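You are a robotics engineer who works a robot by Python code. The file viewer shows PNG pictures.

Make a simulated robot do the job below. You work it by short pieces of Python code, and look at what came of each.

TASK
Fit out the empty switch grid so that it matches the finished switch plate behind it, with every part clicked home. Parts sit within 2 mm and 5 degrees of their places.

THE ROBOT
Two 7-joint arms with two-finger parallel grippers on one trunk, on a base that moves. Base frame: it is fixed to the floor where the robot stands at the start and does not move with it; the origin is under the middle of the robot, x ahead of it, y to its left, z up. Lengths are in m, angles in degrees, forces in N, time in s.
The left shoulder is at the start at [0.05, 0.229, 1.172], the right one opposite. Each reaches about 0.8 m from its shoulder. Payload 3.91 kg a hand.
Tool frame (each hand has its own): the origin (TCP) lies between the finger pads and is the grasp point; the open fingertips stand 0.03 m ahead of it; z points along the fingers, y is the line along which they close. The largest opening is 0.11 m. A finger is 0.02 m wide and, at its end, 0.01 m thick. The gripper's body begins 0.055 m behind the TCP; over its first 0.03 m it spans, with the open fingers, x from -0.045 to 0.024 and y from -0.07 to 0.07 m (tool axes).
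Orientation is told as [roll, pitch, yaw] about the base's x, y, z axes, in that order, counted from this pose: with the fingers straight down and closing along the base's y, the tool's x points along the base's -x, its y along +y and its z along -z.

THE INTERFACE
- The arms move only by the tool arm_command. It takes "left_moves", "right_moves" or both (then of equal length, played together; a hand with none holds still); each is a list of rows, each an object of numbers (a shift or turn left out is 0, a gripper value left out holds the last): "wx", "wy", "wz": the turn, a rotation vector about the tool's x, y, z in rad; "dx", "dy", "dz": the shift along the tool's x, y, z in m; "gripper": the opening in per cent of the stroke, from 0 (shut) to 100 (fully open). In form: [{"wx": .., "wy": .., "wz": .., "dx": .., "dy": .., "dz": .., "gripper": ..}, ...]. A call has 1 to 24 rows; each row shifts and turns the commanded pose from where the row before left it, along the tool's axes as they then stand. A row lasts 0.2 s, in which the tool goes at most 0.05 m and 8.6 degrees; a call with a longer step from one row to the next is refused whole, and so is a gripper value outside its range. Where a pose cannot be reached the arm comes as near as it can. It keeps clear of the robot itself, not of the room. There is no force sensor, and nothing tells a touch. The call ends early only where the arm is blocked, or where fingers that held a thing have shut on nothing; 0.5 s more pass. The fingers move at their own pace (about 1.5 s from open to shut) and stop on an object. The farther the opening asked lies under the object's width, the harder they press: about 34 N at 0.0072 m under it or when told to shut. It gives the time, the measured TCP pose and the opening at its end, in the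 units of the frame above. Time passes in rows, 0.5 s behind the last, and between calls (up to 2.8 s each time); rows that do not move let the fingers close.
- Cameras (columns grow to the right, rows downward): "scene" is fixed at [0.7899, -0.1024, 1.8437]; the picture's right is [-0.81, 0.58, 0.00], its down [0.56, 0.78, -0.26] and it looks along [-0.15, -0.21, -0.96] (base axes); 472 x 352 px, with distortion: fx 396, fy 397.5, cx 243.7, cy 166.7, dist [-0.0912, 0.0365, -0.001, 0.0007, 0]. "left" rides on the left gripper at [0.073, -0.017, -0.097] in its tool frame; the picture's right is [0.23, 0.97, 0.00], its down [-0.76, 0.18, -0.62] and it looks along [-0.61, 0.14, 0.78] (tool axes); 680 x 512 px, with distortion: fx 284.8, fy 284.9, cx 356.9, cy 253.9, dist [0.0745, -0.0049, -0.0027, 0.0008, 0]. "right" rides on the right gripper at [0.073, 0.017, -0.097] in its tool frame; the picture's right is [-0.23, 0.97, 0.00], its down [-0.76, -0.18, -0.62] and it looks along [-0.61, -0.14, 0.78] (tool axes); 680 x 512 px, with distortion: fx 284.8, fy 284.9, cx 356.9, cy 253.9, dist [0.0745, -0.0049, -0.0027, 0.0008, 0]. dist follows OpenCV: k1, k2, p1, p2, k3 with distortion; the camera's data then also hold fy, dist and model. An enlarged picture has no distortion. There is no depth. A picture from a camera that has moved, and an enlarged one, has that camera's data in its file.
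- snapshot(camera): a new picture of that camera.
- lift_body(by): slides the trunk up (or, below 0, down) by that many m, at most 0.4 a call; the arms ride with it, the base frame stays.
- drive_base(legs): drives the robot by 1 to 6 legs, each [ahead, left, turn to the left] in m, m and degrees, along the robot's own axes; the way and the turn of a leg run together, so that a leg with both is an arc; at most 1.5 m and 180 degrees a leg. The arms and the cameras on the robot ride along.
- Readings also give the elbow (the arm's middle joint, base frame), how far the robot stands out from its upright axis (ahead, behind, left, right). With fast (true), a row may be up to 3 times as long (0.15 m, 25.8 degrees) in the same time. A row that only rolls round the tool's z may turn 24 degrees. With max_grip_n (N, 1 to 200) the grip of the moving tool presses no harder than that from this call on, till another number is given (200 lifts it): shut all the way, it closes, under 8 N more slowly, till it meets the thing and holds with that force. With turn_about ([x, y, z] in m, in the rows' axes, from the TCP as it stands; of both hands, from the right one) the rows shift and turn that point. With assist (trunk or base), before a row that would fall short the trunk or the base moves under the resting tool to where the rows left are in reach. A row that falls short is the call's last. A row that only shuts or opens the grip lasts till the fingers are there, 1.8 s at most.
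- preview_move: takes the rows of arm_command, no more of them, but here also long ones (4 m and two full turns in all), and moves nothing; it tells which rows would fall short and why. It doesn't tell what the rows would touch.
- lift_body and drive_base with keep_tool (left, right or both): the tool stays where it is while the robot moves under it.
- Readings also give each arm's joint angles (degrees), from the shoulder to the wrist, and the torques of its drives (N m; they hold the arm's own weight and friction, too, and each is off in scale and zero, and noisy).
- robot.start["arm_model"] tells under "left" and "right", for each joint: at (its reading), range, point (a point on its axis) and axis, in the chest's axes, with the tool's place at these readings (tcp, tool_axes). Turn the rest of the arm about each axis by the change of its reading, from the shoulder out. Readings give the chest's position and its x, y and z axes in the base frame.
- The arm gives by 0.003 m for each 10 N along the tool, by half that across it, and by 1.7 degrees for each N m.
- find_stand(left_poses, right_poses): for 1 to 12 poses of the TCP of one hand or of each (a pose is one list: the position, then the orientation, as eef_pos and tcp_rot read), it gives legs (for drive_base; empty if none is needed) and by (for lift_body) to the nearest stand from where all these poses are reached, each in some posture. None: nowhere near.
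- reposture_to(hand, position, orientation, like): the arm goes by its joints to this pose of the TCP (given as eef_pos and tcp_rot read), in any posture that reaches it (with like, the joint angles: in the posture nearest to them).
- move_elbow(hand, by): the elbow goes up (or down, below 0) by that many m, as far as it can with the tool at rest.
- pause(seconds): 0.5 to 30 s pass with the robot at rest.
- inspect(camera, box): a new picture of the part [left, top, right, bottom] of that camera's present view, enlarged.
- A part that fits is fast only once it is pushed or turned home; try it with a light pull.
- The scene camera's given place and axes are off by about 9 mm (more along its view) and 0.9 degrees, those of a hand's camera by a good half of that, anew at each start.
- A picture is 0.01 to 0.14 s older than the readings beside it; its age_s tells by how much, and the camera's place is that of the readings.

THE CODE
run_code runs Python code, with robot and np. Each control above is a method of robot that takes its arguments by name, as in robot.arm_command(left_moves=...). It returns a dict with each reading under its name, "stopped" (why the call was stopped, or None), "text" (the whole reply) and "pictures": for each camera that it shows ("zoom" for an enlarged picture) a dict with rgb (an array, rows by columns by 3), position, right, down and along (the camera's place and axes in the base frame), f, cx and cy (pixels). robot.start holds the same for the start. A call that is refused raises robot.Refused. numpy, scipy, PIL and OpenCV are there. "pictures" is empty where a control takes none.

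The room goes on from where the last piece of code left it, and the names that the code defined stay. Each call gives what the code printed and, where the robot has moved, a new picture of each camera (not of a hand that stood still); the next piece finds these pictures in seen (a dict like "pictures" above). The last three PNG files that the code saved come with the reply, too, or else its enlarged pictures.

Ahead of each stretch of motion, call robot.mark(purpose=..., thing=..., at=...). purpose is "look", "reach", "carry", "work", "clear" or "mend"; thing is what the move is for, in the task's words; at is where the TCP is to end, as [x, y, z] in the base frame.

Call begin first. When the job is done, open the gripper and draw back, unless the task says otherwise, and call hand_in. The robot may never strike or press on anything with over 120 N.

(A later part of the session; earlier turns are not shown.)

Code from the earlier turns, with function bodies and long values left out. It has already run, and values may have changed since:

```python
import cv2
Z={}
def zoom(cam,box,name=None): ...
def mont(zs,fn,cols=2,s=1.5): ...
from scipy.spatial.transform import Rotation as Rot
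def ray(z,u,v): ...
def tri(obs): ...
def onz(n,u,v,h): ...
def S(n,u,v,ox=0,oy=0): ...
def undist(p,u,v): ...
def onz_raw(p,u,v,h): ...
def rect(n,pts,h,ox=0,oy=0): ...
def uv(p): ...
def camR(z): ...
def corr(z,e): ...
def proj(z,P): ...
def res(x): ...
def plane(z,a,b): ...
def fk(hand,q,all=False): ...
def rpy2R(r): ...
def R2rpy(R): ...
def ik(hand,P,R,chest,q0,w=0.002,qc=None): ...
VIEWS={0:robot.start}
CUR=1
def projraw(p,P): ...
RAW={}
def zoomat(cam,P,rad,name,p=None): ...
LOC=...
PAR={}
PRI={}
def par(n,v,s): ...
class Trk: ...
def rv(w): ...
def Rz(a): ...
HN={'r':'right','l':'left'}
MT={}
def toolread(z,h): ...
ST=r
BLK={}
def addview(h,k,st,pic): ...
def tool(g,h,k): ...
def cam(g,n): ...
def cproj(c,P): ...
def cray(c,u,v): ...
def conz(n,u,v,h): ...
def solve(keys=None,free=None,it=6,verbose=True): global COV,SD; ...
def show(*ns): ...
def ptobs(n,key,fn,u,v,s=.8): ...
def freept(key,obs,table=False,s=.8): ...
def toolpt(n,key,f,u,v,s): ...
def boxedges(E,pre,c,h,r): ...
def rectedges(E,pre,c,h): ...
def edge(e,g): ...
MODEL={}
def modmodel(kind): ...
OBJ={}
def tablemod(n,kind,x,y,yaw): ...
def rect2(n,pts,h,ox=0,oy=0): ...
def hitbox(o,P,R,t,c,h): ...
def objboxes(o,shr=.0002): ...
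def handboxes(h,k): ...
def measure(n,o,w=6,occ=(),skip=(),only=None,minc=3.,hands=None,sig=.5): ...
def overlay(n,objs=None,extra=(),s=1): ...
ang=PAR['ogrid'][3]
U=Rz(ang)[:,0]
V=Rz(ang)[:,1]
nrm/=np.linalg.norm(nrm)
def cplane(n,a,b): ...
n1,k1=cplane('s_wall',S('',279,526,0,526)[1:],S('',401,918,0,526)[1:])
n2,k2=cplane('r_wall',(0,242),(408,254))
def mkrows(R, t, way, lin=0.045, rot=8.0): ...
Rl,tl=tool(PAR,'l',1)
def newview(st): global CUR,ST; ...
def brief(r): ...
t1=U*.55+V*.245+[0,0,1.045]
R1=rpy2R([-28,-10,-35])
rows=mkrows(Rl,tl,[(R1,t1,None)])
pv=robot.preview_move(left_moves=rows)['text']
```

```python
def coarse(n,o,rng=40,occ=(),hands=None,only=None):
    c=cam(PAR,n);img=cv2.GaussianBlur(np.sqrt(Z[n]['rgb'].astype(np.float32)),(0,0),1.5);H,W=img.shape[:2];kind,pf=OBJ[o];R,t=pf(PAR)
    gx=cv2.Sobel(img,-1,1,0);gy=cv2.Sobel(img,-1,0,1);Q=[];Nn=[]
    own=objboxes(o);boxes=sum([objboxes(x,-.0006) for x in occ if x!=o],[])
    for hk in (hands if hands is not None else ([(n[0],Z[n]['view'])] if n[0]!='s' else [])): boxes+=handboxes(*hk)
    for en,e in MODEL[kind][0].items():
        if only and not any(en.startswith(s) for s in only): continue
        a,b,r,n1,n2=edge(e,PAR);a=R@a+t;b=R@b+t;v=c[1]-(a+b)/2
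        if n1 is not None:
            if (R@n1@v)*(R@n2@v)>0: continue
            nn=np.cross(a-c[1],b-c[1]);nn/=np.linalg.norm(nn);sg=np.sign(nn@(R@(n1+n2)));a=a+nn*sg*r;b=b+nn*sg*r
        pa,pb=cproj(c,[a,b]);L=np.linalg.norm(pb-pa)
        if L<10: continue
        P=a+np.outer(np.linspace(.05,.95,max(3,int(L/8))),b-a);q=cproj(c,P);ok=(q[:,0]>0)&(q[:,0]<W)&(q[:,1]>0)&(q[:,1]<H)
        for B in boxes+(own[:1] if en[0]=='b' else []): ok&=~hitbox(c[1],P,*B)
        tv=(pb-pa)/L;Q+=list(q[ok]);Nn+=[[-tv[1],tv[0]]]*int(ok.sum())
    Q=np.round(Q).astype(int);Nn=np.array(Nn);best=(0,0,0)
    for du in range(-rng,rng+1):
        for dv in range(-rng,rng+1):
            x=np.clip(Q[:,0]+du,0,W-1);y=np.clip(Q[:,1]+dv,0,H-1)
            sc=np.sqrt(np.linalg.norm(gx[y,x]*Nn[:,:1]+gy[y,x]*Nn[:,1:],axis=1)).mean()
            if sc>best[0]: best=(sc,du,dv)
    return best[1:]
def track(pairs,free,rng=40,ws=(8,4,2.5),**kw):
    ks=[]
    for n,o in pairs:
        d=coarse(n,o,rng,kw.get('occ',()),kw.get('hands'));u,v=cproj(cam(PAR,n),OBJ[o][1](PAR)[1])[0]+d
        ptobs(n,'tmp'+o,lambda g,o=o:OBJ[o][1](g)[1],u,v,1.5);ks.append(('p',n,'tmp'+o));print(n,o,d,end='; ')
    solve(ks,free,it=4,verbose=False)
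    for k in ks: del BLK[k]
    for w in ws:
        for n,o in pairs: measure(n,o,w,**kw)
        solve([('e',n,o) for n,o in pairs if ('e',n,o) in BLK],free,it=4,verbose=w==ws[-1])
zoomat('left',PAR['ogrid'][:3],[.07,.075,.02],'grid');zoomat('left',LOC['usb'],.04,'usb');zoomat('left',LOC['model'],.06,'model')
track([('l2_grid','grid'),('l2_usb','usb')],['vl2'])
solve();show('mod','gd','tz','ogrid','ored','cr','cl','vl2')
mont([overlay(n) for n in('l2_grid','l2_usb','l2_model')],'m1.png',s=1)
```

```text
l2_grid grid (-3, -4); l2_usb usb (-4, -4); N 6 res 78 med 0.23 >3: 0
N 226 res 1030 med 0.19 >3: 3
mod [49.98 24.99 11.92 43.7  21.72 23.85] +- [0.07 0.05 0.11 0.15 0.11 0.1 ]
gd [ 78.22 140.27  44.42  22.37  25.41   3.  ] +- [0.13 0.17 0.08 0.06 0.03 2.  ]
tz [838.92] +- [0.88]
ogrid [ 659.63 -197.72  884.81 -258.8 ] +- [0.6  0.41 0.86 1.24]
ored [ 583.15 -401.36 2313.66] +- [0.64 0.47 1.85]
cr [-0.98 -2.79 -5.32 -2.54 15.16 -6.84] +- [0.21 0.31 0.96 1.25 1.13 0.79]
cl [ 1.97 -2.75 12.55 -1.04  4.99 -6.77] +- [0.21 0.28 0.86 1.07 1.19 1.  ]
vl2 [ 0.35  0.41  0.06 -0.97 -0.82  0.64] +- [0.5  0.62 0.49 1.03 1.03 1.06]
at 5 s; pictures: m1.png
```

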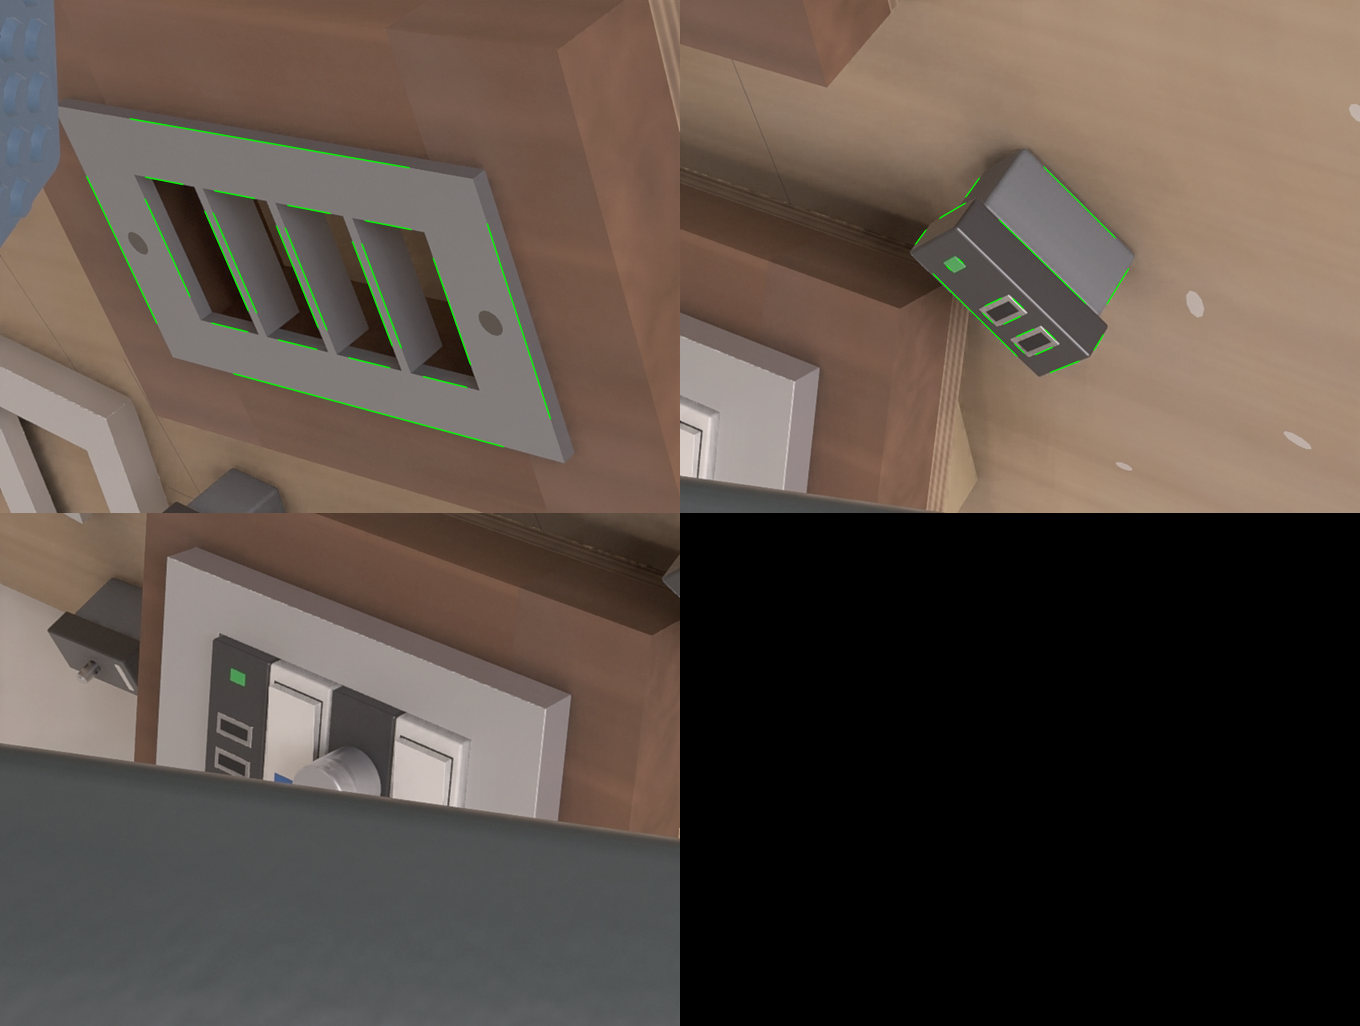

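```python
def slot(i):
    R,t=OBJ['grid'][1](PAR);return R,t+R@np.array([0,(i-1.5)*PAR['gd'][4],PAR['mod'][2]])
def yawof(o): R=OBJ[o][1](PAR)[0];return np.degrees(np.arctan2(R[1,0],R[0,0]))
Rr,tr=tool(PAR,'r',1)
pr=OBJ['red'][1](PAR)[1];Rg=rpy2R([0,0,yawof('red')-90]);Rp=rpy2R([0,0,yawof('grid')-90]);ez=np.array([0,0,1.])
way=[(Rg,pr+ez*.06,None),(Rg,pr+ez*.02,None),(Rg,pr+ez*.08,None),(Rp,slot(3)[1]+ez*.06,None),(Rp,slot(3)[1]+ez*.02,None)]
rows=mkrows(Rr,tr,way,lin=.1,rot=15);print(len(rows),robot.preview_move(right_moves=rows)['text'])
q0=np.array(ST['right_joint angles']);ch=np.array(ST['chest position'])
q1,e=ik('right',pr+ez*.105,Rg,ch,np.array([85,70,-95,140,-94,85,-155.]));print(q1,e)
for s in np.linspace(0,1,9):
    p,R,pts=fk('right',q0+(q1-q0)*s,True);print((p+ch).round(3),R2rpy(R).round(),(pts[3]+ch).round(2))
```

```text
16 right hand would fall short: row 12, 13, 14, 15, 16 (row 12: joint 1, 2 at its end (1 is at the shoulder); short by 0.021 m and 11.0 degrees; another posture of the arm reaches the last pose; with assist the robot looks for a place from which the rows are in reach)
[  97.0207   76.4856  -98.0736  142.2502  -89.9747   87.9367 -156.9047] 0.0004999798256130327
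[ 0.589 -0.441  1.17 ] [ 0. -0. -0.] [ 0.37 -0.64  1.32]
[ 0.585 -0.47   1.145] [ 2. -1. -2.] [ 0.35 -0.66  1.29]
[ 0.582 -0.484  1.116] [ 4. -1. -2.] [ 0.33 -0.67  1.26]
[ 0.581 -0.484  1.084] [ 6. -1.  1.] [ 0.33 -0.67  1.23]
[ 0.582 -0.472  1.055] [ 8. -1.  7.] [ 0.34 -0.68  1.2 ]
[ 0.585 -0.453  1.03 ] [ 8. -2. 14.] [ 0.36 -0.68  1.18]
[ 0.586 -0.431  1.009] [ 7. -2. 23.] [ 0.39 -0.68  1.17]
[ 0.585 -0.412  0.993] [ 4. -2. 33.] [ 0.42 -0.67  1.17]
[ 0.583 -0.401  0.98 ] [ 0.  0. 43.] [ 0.44 -0.67  1.18]
at 5 s; pictures: scene
```

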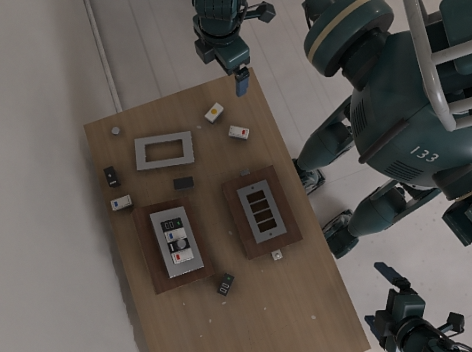

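```python
t1=pr+ez*.085
q1,e=ik('right',t1,Rg,ch,np.array([85,70,-95,140,-94,85,-155.]));print(q1,e)
robot.mark(purpose='reach',thing='red rocker switch',at=(pr+ez*.02).tolist())
r=robot.reposture_to(hand='right',position=t1.tolist(),orientation=R2rpy(Rg).tolist(),like=q1.tolist());print(t1,R2rpy(Rg));print(r['text']);newview(r)
CMD=(Rg,t1)
```

```text
[  92.7837   76.3321  -98.7838  142.0376  -94.3882   85.7394 -156.7349] 0.00048644039948964946
[ 0.5832 -0.4014  0.9597] [ 0.      0.     42.5631]
time_s: 9.0
left_eef_pos: [0.5928, 0.0977, 1.0444]
left_tcp_rot: [-28.2, -10.1, -35.0]
left_gripper_width: 0.1104
left_joint angles: [84.1, 83.5, -75.6, 130.9, -59.2, 81.5, -170.2]
left_joint torques: [5.62, 1.95, 5.62, -0.73, 0.47, -0.2, 0.06]
left_elbow: [0.406, 0.3924, 1.1711]
right_eef_pos: [0.5832, -0.4028, 0.9607]
right_tcp_rot: [0.0, 0.1, 42.4]
right_gripper_width: 0.11
right_joint angles: [88.0, 76.2, -93.6, 141.9, -94.7, 87.0, -156.6]
right_joint torques: [3.99, 0.18, 3.58, 0.44, -0.09, 0.1, 0.09]
right_elbow: [0.4422, -0.6668, 1.1679]
trunk travel left (down, up): [-0.392, 0.111]
robot x, y, heading: [0.3022, -0.1393, 0.0]
stands out: [0.373, 0.295, 0.598, 0.584]
chest position: [0.2999, -0.1404, 1.1719]
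chest axes: [[1.0, -0.0016, -0.0001], [0.0016, 1.0, 0.0], [0.0001, 0.0, 1.0]]
at 9 s; pictures: scene, right
```

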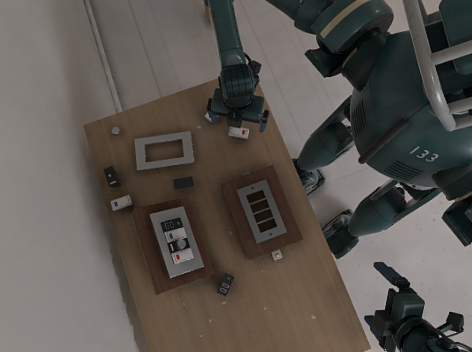

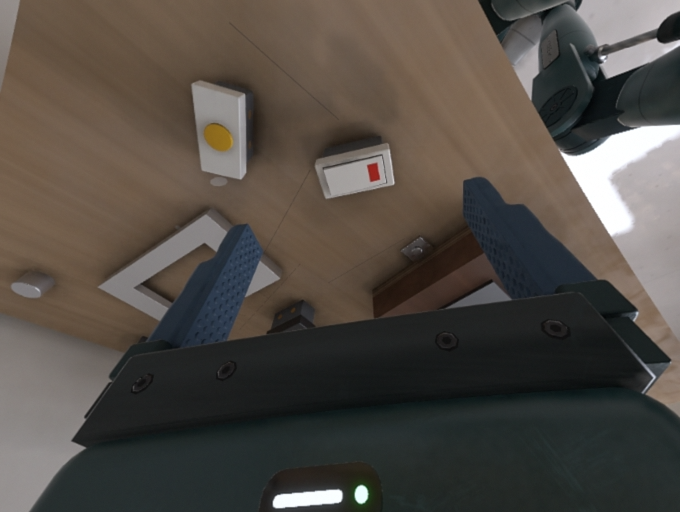

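```python
def ctr(o): R,t=OBJ[o][1](PAR);return t-R[:,2]*(.006 if OBJ[o][0]=='frame' else 0 if o=='grid' else .014)
def rel(o,k=None):
    R,t=tool(PAR,'r',k or CUR);Ro,to=OBJ[o][1](PAR);return R.T@Ro,R.T@(to-t)
zoomat('right',ctr('red'),.036,'red');zoomat('right',ctr('yel'),.036,'yel');zoomat('right',ctr('frame'),[.09,.09,.01],'frame');zoomat('right',PAR['Pknob'],.02,'knob')
track([('r3_red','red'),('r3_yel','yel'),('r3_frame','frame')],['vr3'])
solve();show('mod','bev','tz','ogrid','ored','cr','vr3');print(rel('red'),tool(PAR,'r',3)[1],R2rpy(tool(PAR,'r',3)[0]))
mont([overlay(n) for n in('r3_red','r3_yel','r3_frame','r3_knob')],'m1.png',s=1)
```

```text
r3_red red (-6, 3); r3_yel yel (-8, 3); r3_frame frame (-3, 2); N 6 res 60 med 0.4 >3: 1
N 232 res 1090 med 0.2 >3: 3
mod [49.98 25.01 11.92 43.61 21.71 23.87] +- [0.06 0.05 0.1  0.13 0.11 0.09]
bev [0.99 0.98 0.07] +- [0.1  0.18 0.23]
tz [838.94] +- [0.81]
ogrid [ 659.91 -197.82  884.81 -258.44] +- [0.54 0.36 0.79 1.19]
ored [ 583.5  -401.43 2314.27] +- [0.58 0.4  1.54]
cr [-0.94 -3.01 -4.89 -3.68 14.96 -6.58] +- [0.2  0.29 0.91 1.06 1.04 0.76]
vr3 [-0.36  0.48 -0.81  0.49 -1.27 -1.28] +- [0.4  0.47 0.43 1.12 0.96 0.87]
(array([[ 0.0046,  1.    ,  0.0015],
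       [ 1.    , -0.0046, -0.0012],
       [-0.0012,  0.0015, -1.    ]]), array([-0.0001,  0.0007,  0.0852])) [ 0.584  -0.4019  0.96  ] [-0.0695  0.088  42.3336]
at 9 s; pictures: m1.png
```

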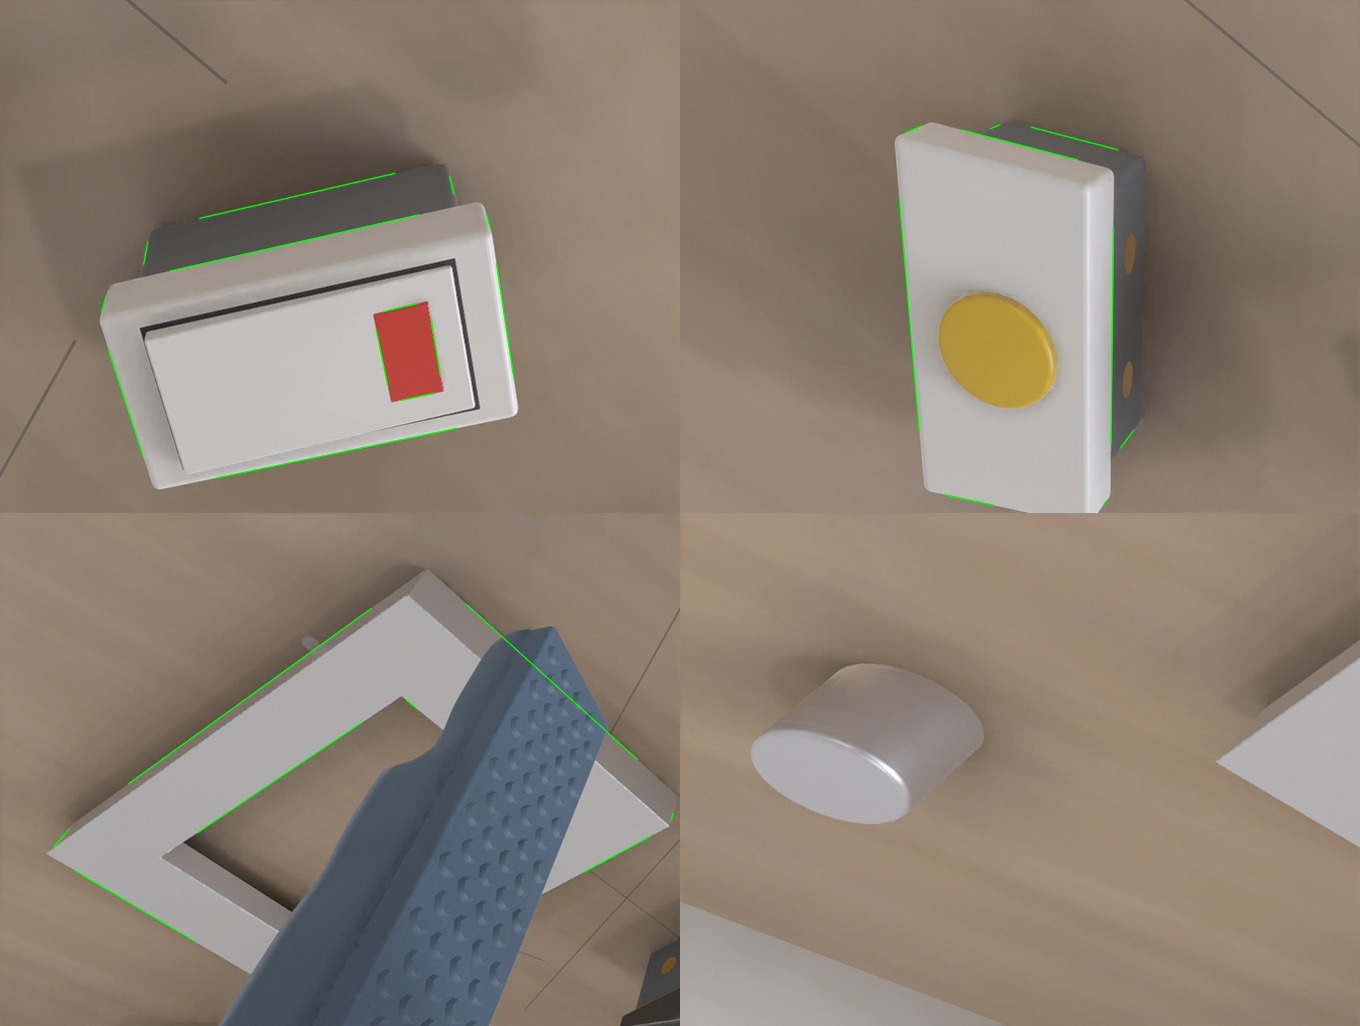

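```python
LOG=[]
def go(way,extra=(),start=None,lin=.045,rot=8.0,**kw):
    R,t=start or tool(PAR,'r',CUR)
    rows=mkrows(R,t,way,lin,rot)+list(extra)
    pv=robot.preview_move(right_moves=rows)['text']
    if not pv.startswith('every'): print('NOT MOVED',pv);return None
    r=robot.arm_command(right_moves=rows,**kw);newview(r);print('view',CUR,len(rows),'rows; aim',way[-1][1] if way else None,R2rpy(way[-1][0]) if way else None);brief(r)
    LOG.append((CUR,way[-1][:2] if way else None));return r
pr=OBJ['red'][1](PAR)[1];Rg=rpy2R([0,0,yawof('red')-90])
robot.mark(purpose='reach',thing='red rocker switch',at=(pr+ez*.0215).tolist())
r=go([(Rg,pr+ez*.040,58,.025),(Rg,pr+ez*.0215,58,.01)],extra=[{'gripper':0}])
zoomat('right',ctr('red'),.036,'red');zoomat('right',ctr('yel'),.036,'yel')
track([(f'r{CUR}_yel','yel')],[f'vr{CUR}'])
print(rel('red'),tool(PAR,'r',CUR)[1],R2rpy(tool(PAR,'r',CUR)[0]))
mont([overlay(f'r{CUR}_red',extra=['red']),overlay(f'r{CUR}_yel')],'m1.png',s=1)
```

```text
view 4 5 rows; aim [ 0.5835 -0.4014  0.8962] [ 0.      0.     42.5978]
None 11.2 [0.5831, -0.4007, 0.8959] [0.1, -0.1, 42.9] 0.0489 [78.2, 74.6, -99.3, 139.1, -107.9, 79.0, -156.5] [4.17, 0.96, 3.49, 1.34, -0.01, 0.02, 0.04] [0.2998, -0.1404, 1.1719]
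r4_yel yel (8, 3); N 6 res 20 med 0.3 >3: 0
(array([[-0.0053,  1.    , -0.0013],
       [ 1.    ,  0.0053,  0.0012],
       [ 0.0012, -0.0013, -1.    ]]), array([-0.0006,  0.0007,  0.0205])) [ 0.5836 -0.4024  0.8953] [ 0.071  -0.0771 42.9007]
at 11 s; pictures: scene, right, m1.png
```

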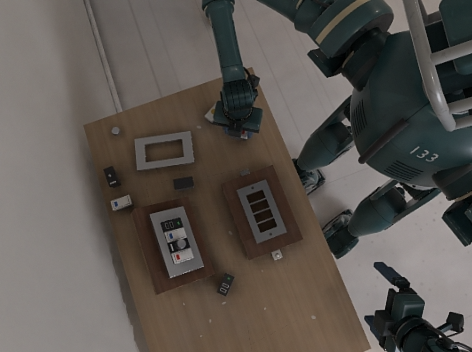

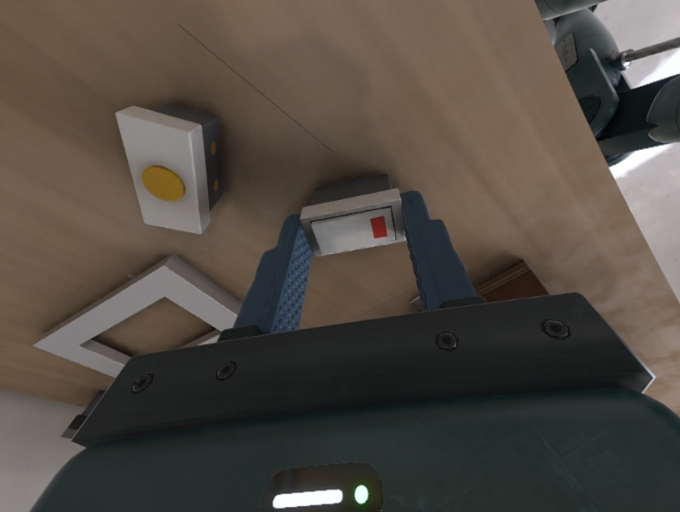

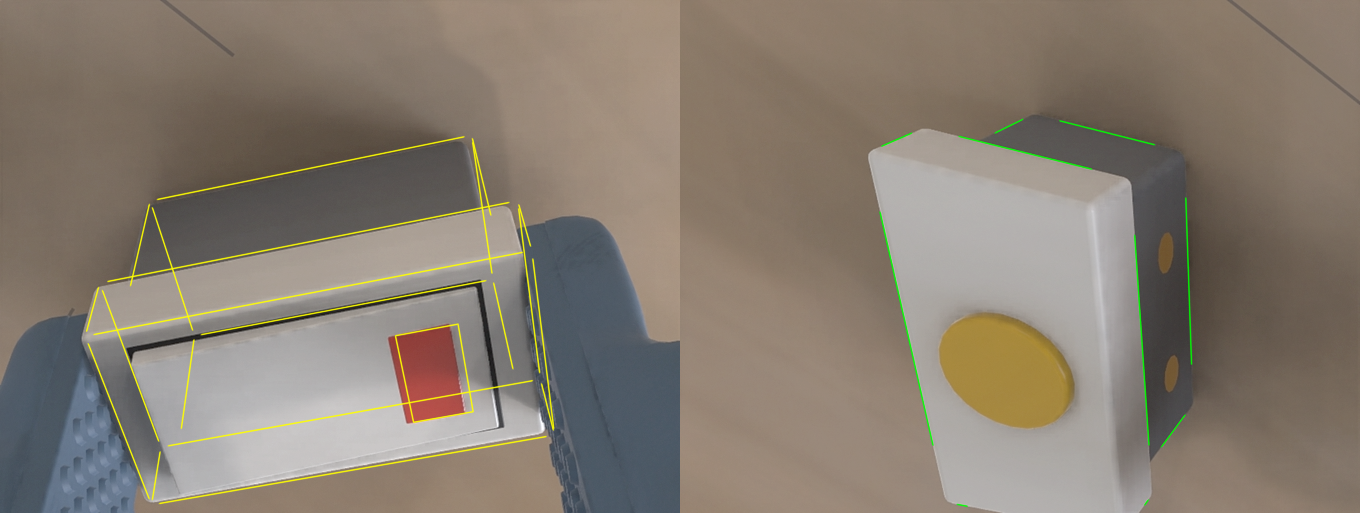

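```python
def inhand(o,name,k,Rt=None,sig=(.002,.002,.002,.02,.02,.02)):
    # pose parameter in the tool frame
    R,t=Rt or rel(o,k);par('h'+name,np.zeros(6),sig);HELD[name]=(OBJ[o][0],R,t)
HELD={}
def heldrel(g,name):
    kind,R,t=HELD[name];e=g['h'+name];return rv(e[3:])@R,t+e[:3]
def heldobj(name,k):
    def pf(g):
        R,t=heldrel(g,name);Rt,tt=tool(g,'r',k);return Rt@R,tt+Rt@t
    OBJ[f'{name}@{k}']=(HELD[name][0],pf);return f'{name}@{k}'
def toolfor(name,Ro,to):
    R,t=heldrel(PAR,name);Rt=Ro@R.T;return Rt,to-Rt@t
inhand('red','red0',4);o=heldobj('red0',4)
track([('r4_red',o)],['hred0'],hands=[]);print(heldrel(PAR,'red0'))
solve();show('cr','mod','ogrid');print(heldrel(PAR,'red0'))
Rs,ts=slot(3);Rp,tp=toolfor('red0',Rs,ts);print(R2rpy(Rp),tp)
Rc,tc=tool(PAR,'r',CUR)
def mix(Ra,Rb,f): return Ra@rv(Rot.from_matrix(Ra.T@Rb).as_rotvec()*f)
def atz(a,b,f,z): p=a+(b-a)*f;p[2]=z;return p
robot.mark(purpose='carry',thing='red rocker switch',at=tp.tolist())
r=go([(Rc,tc+ez*.02,None),(mix(Rc,Rp,.2),atz(tc,tp,.15,.962),None),(mix(Rc,Rp,.95),atz(tc,tp,.96,.962),None),(Rp,tp+ez*.030,None,.012)],rot=8.4)
```

```text
r4_red red0@4 (-8, 2); N 6 res 26 med 0.41 >3: 0
(array([[ 0.0031,  1.    ,  0.0011],
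       [ 1.    , -0.0031, -0.006 ],
       [-0.006 ,  0.0011, -1.    ]]), array([-0.0003, -0.0001,  0.0202]))
N 244 res 1136 med 0.2 >3: 3
cr [-0.94 -3.   -5.01 -3.57 14.96 -6.54] +- [0.19 0.28 0.81 1.   1.01 0.75]
mod [49.97 25.   11.96 43.61 21.73 23.86] +- [0.06 0.05 0.09 0.11 0.1  0.09]
ogrid [ 659.76 -197.66  885.02 -258.47] +- [0.49 0.34 0.71 1.17]
(array([[ 0.0028,  1.    ,  0.0003],
       [ 1.    , -0.0027, -0.0058],
       [-0.0058,  0.0003, -1.    ]]), array([-0.0002, -0.0001,  0.02  ]))
[  -0.3305    0.0156 -104.9669] [ 0.6698 -0.1607  0.917 ]
view 5 21 rows; aim [ 0.6698 -0.1607  0.947 ] [  -0.3305    0.0156 -104.9669]
None 15.8 [0.6685, -0.1596, 0.9475] [-0.4, 0.1, -104.8] 0.0489 [85.6, 20.5, -91.6, 109.6, -94.5, 88.2, 14.1] [8.38, 0.13, 4.48, 0.73, -0.1, -0.13, 0.01] [0.3009, -0.1402, 1.1706]
at 16 s; pictures: scene, right
```

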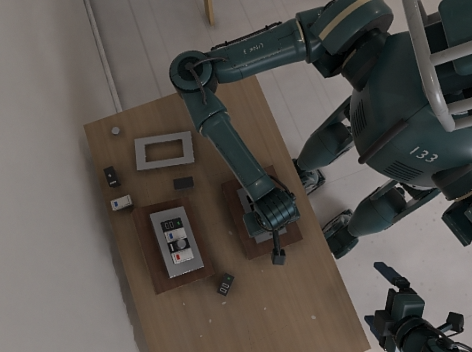

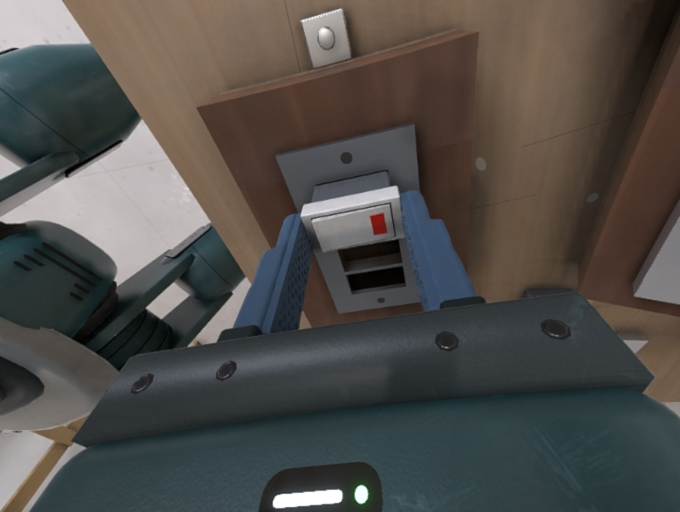

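```python
def zb(cam_,box,name): z=zoom(cam_,box,f'{cam_[0]}{CUR}_{name}');z['view']=CUR;return f'{cam_[0]}{CUR}_{name}'
SEATED=[]
def report(o,Rs,ts,depth=.036):
    R,t=OBJ[o][1](PAR)
    print('top',(1000*Rs.T@(t-ts)).round(2),'bottom',(1000*(Rs.T@(t-depth*R[:,2]-ts)+[0,0,depth])).round(2),'rot',np.degrees(Rot.from_matrix(Rs.T@R).as_rotvec()).round(2))
def lookplace(name,i,new=True,glob=False,rng=25):
    k=CUR
    if new:
        nn=f'{name.split("#")[0]}#{k}';R,t=heldrel(PAR,name);par('h'+nn,np.zeros(6),[.001,.0003,.001,.005,.02,.005]);HELD[nn]=(HELD[name][0],R,t);name=nn
    o=heldobj(name,k)
    a=zb('right',[292,165,412,260],'held');b=zb('right',[270,112,430,232],'g1');c=zb('right',[305,228,435,322],'g2');d=zb('left',[212,190,328,277],'grid')
    track([(a,o)],['h'+name],hands=[],rng=15)
    track([(b,'grid'),(c,'grid')],[f'vr{k}'],occ=[o]+SEATED,rng=rng)
    track([(d,'grid')],[f'vl{k}'],occ=[o]+SEATED,hands=[('r',k),('l',k)],rng=rng)
    measure(d,o,4,hands=[('r',k),('l',k)],occ=SEATED+['gridbox'])
    measure(a,o,2.5,hands=[],occ=SEATED+['gridbox'])
    if glob: solve()
    else: solve([q for q in BLK if q[1] in(a,b,c,d)],['h'+name,f'vr{k}',f'vl{k}'])
    report(o,*slot(i));R,t=heldrel(PAR,name);print('in hand',(t*1000).round(2),'tool',tool(PAR,'r',k)[1],R2rpy(tool(PAR,'r',k)[0]).round(2))
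    mont([overlay(n) for n in(a,b,c,d)],'m1.png',s=1);return name
MODEL['gridbox']=({},[(lambda g:[0,0,-.0207],lambda g:np.array([.06,.09,.02]))]);OBJ['gridbox']=('gridbox',OBJ['grid'][1])
H=lookplace('red0',3,glob=True);show('cr','ogrid','gd','vr5')
```

```text
r5_held red0#5@5 (-2, -15); N 6 res 26 med 0.54 >3: 0
r5_g1 grid (-9, -5); r5_g2 grid (-7, 3); N 6 res 24 med 0.35 >3: 0
l5_grid grid (-2, 1); N 6 res 28 med 0.14 >3: 0
N 262 res 1238 med 0.2 >3: 4
top [-0.    1.43 27.16] bottom [-0.18  1.34 27.16] rot [-0.15  0.28  0.13]
in hand [ 0.   -0.05 22.21] tool [ 0.6695 -0.1594  0.9473] [  -0.4     0.13 -104.87]
cr [-0.98 -2.74 -6.01 -3.36 15.25 -6.6 ] +- [0.18 0.25 0.56 0.87 0.93 0.71]
ogrid [ 659.26 -197.54  885.89 -258.1 ] +- [0.35 0.3  0.52 1.04]
gd [ 78.08 140.21  44.4   22.38  25.4    3.  ] +- [0.09 0.15 0.06 0.05 0.03 2.  ]
vr5 [ 0.3  -0.36 -0.34 -0.42 -0.5  -0.03] +- [0.43 0.38 0.33 1.07 1.19 0.93]
at 16 s; pictures: m1.png
```

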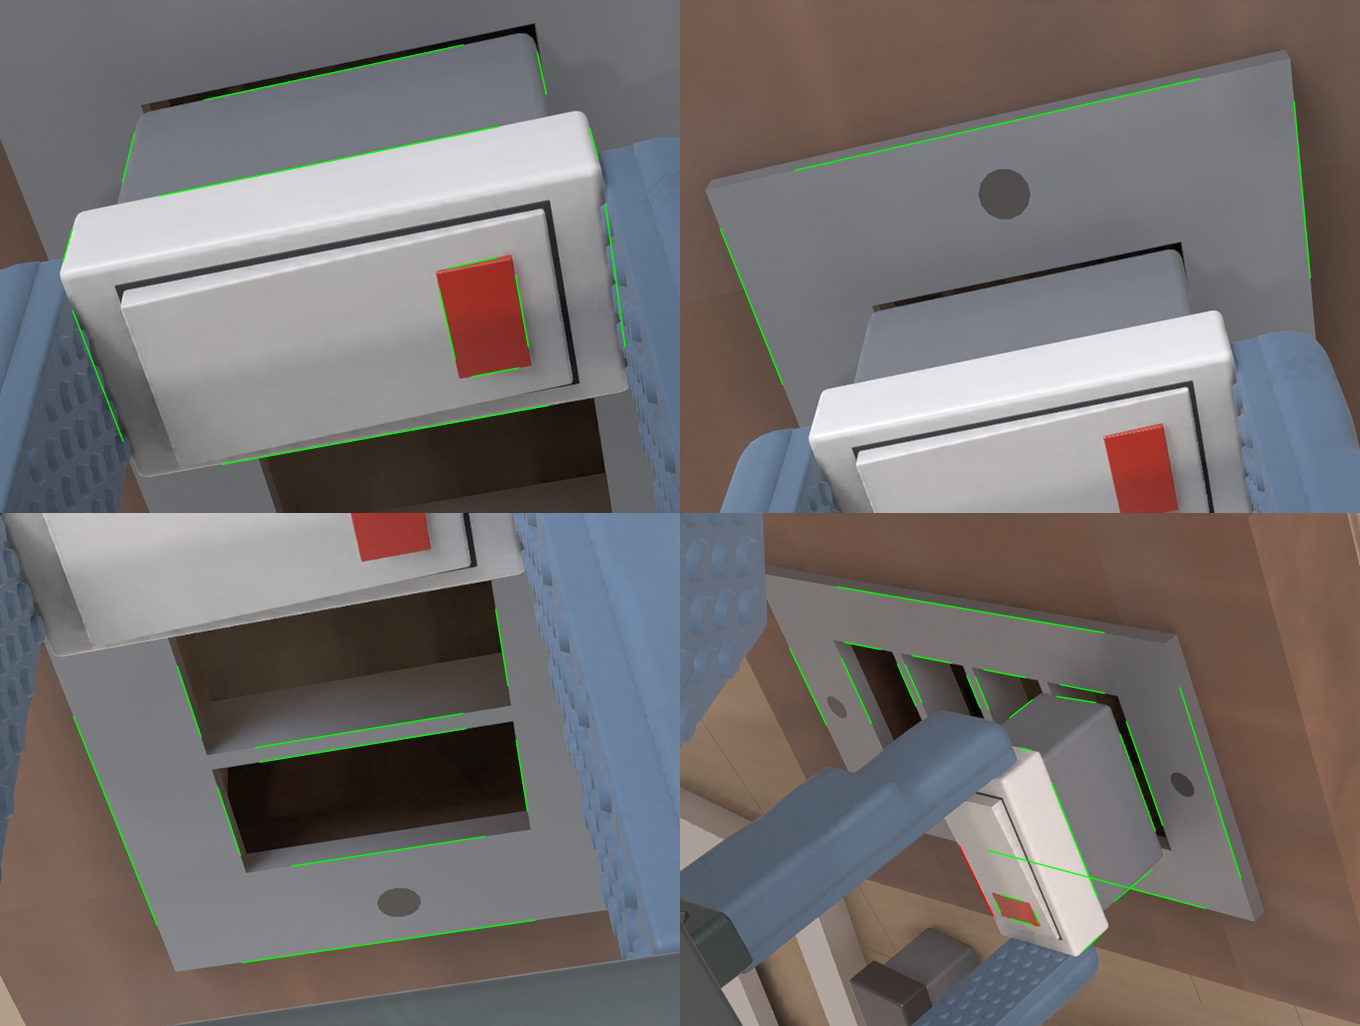

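```python
for n in('red0',H): R,t=heldrel(PAR,n);print(n,t*1000,np.degrees(Rot.from_matrix(R@np.array([[0,1,0],[1,0,0],[0,0,-1.]])).as_rotvec()))
def regrid(n,m):
    a,b=Z[n],Z[m];s=b['f']/a['f'];M=np.array([[s,0,b['cx']-.5-s*(a['cx']-.5)],[0,s,b['cy']-.5-s*(a['cy']-.5)]]);return cv2.warpAffine(a['rgb'],M,b['rgb'].shape[1::-1],flags=cv2.INTER_CUBIC)
A=regrid('r4_red','r5_held');B=Z['r5_held']['rgb'];C=np.dstack([A[...,1],B[...,1],B[...,1]])
mont([A,B,C],'m1.png',s=1)
```

```text
red0 [ 0.1433 -0.0417 19.1729] [-0.3297 -0.0066 -0.157 ]
red0#5 [ 0.0046 -0.0545 22.2054] [-0.1191 -0.279  -0.2152]
at 16 s; pictures: m1.png
```

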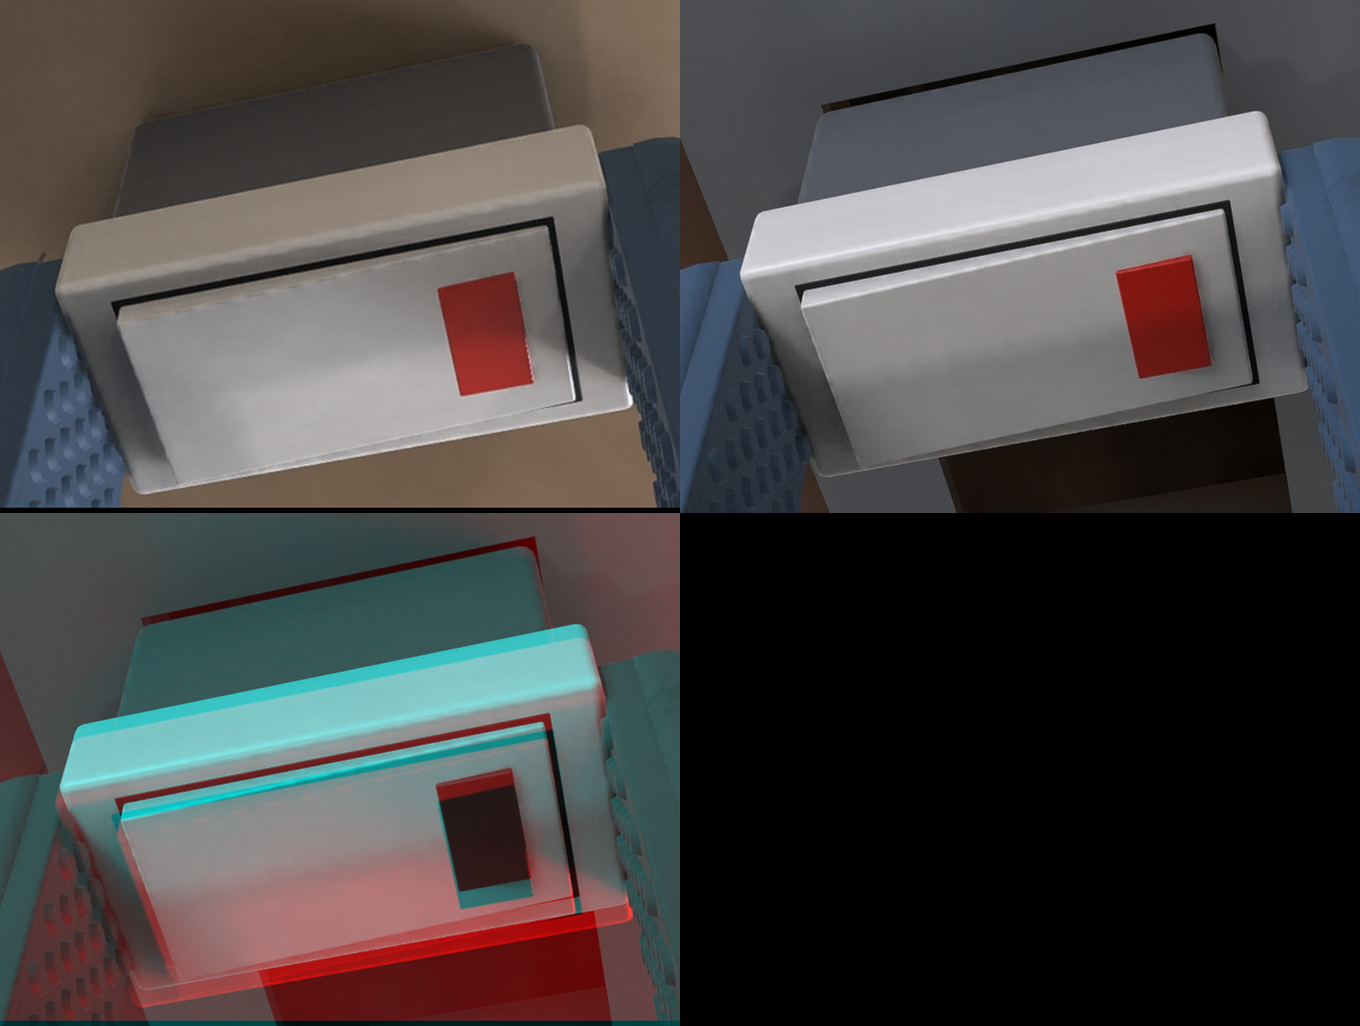

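```python
Rs,ts=slot(3);Rp,tp=toolfor(H,Rs,ts)
r=go([(Rp,tp+ez*.0255,None)])
H=lookplace(H,3)
```

```text
view 6 1 rows; aim [ 0.6691 -0.1608  0.9456] [  -0.1196    0.2788 -105.0034]
None 16.5 [0.6696, -0.1604, 0.9465] [-0.1, 0.1, -105.2] 0.0489 [85.6, 20.7, -91.8, 109.9, -95.0, 88.1, 14.5] [7.96, 0.22, 5.0, 0.14, 0.03, -0.11, -0.02] [0.3009, -0.1402, 1.1706]
r6_held red0#6@6 (0, 0); N 6 res 26 med 0.29 >3: 0
r6_g1 grid (-2, 2); r6_g2 grid (-1, 3); N 6 res 26 med 0.26 >3: 0
l6_grid grid (0, 1); N 6 res 28 med 0.12 >3: 0
N 18 res 102 med 0.28 >3: 0
top [ 0.77 -0.14 25.75] bottom [ 0.7  -0.25 25.75] rot [-0.18  0.12 -0.29]
in hand [-0.05 -0.06 22.3 ] tool [ 0.6698 -0.161   0.9459] [  -0.07    0.11 -105.22]
at 16 s; pictures: scene, m1.png
```

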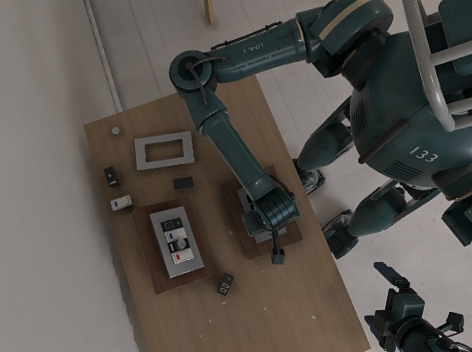

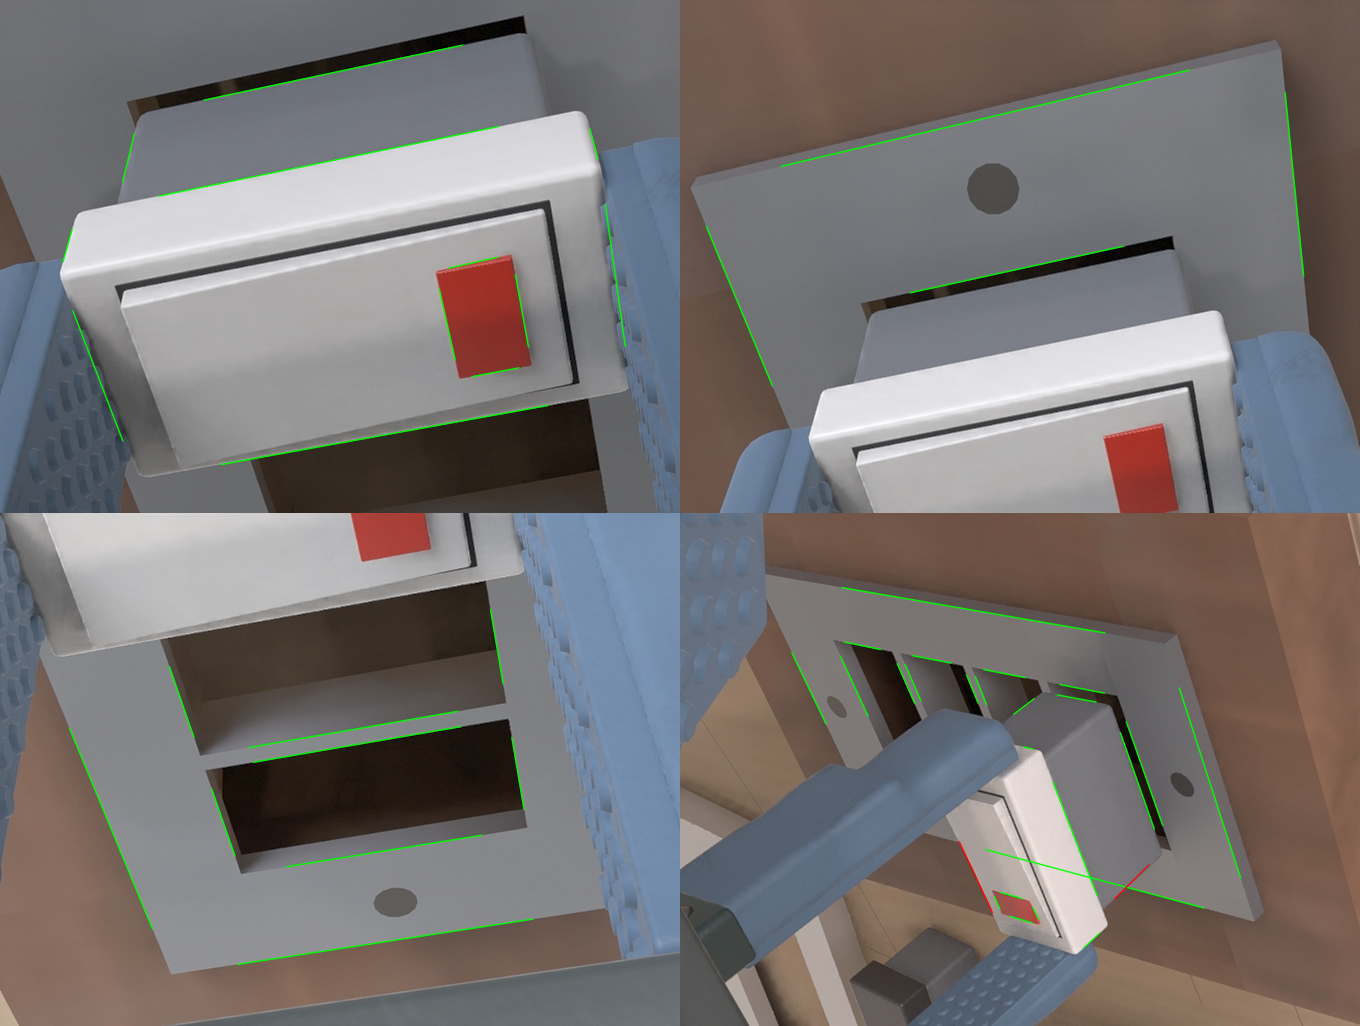

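```python
Rs,ts=slot(3);Rp,tp=toolfor(H,Rs,ts);Rc,tc=tool(PAR,'r',CUR)
Rm=mix(Rc,Rp,.5)
r=go([(Rm,atz(tc,tp,.85,tp[2]+.025),None),(Rm,atz(tc,tp,.85,tp[2]+.021),None,.002)])
H=lookplace(H,3)
```

```text
view 7 3 rows; aim [ 0.6691 -0.1608  0.9412] [  -0.0109    0.2015 -105.0794]
None 18.1 [0.669, -0.1604, 0.9404] [0.0, 0.5, -105.0] 0.0489 [85.0, 21.0, -92.2, 110.4, -95.9, 87.4, 14.5] [7.73, 0.9, 4.33, 0.85, 0.15, 0.42, 0.15] [0.3011, -0.14, 1.1706]
r7_held red0#7@7 (1, 0); N 6 res 26 med 0.62 >3: 0
r7_g1 grid (-6, -19); r7_g2 grid (-6, -7); N 6 res 26 med 0.29 >3: 0
l7_grid grid (0, 1); N 6 res 26 med 0.13 >3: 0
N 18 res 96 med 0.28 >3: 0
top [-0.26 -0.22 20.52] bottom [-0.28 -0.27 20.52] rot [-0.07  0.03 -0.14]
in hand [ 0.01 -0.05 22.25] tool [ 0.6687 -0.1611  0.9407] [  -0.04    0.5  -105.03]
at 18 s; pictures: scene, right, m1.png
```

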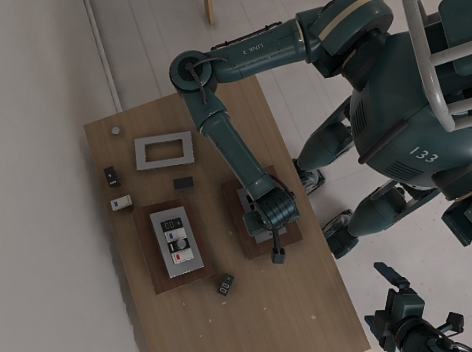

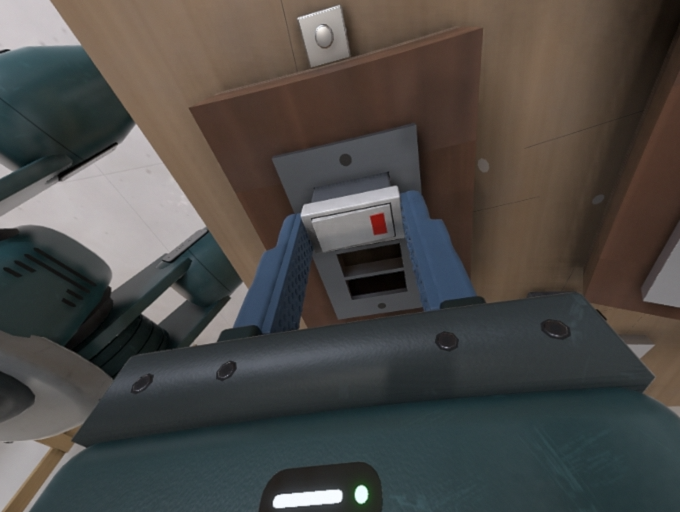

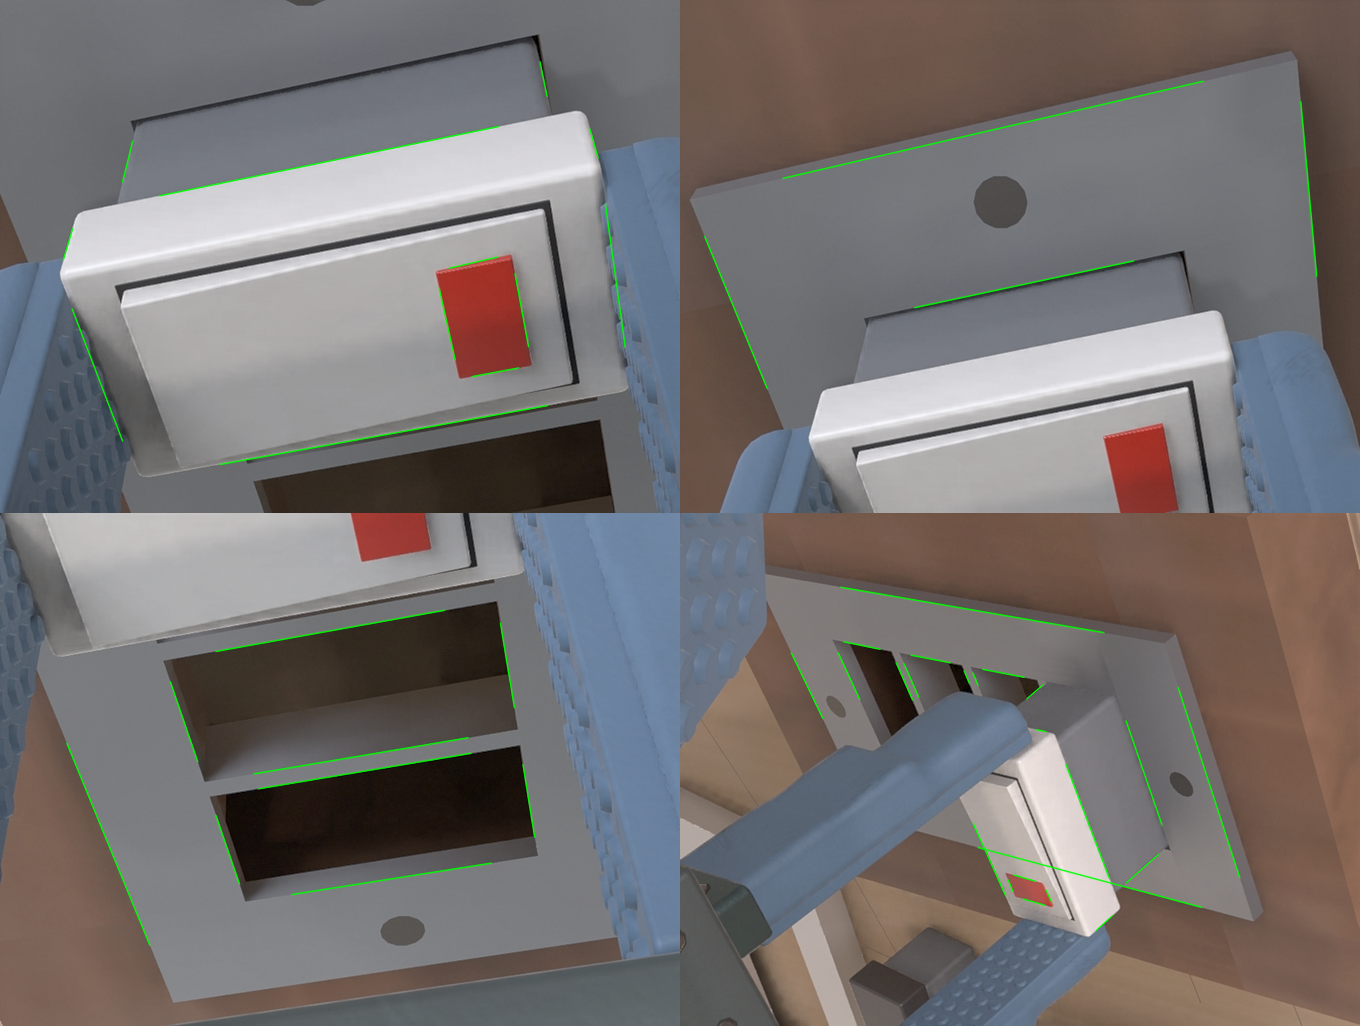

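```python
Rs,ts=slot(3);Rp,tp=toolfor(H,Rs,ts);Rc,tc=tool(PAR,'r',CUR)
robot.mark(purpose='work',thing='red rocker switch (click home)',at=tp.tolist())
r=go([(Rc,atz(tc,tp,.7,tp[2]+.004),None,.006),(Rc,atz(tc,tp,.7,tp[2]-.004),None,.003)])
H=lookplace(H,3)
```

```text
view 8 6 rows; aim [ 0.6689 -0.161   0.9161] [  -0.0425    0.4985 -105.0314]
None 19.6 [0.6673, -0.1606, 0.9209] [0.1, 0.5, -105.1] 0.0489 [83.0, 20.8, -93.9, 109.6, -98.5, 85.7, 14.4] [5.83, -0.23, 2.43, 0.32, 0.22, 0.27, -0.01] [0.3005, -0.1401, 1.1706]
r8_held red0#8@8 (0, 0); N 6 res 20 med 0.3 >3: 0
r8_g1 grid (-7, -10); r8_g2 grid (-5, 1); N 6 res 28 med 0.31 >3: 0
l8_grid grid (1, 3); N 6 res 26 med 0.1 >3: 0
N 18 res 90 med 0.21 >3: 0
top [-0.27  0.05  0.24] bottom [-0.28 -0.02  0.24] rot [-0.12  0.01 -0.24]
in hand [-0.02 -0.05 22.28] tool [ 0.6687 -0.1608  0.9204] [   0.11    0.53 -105.09]
at 20 s; pictures: scene, right, m1.png
```

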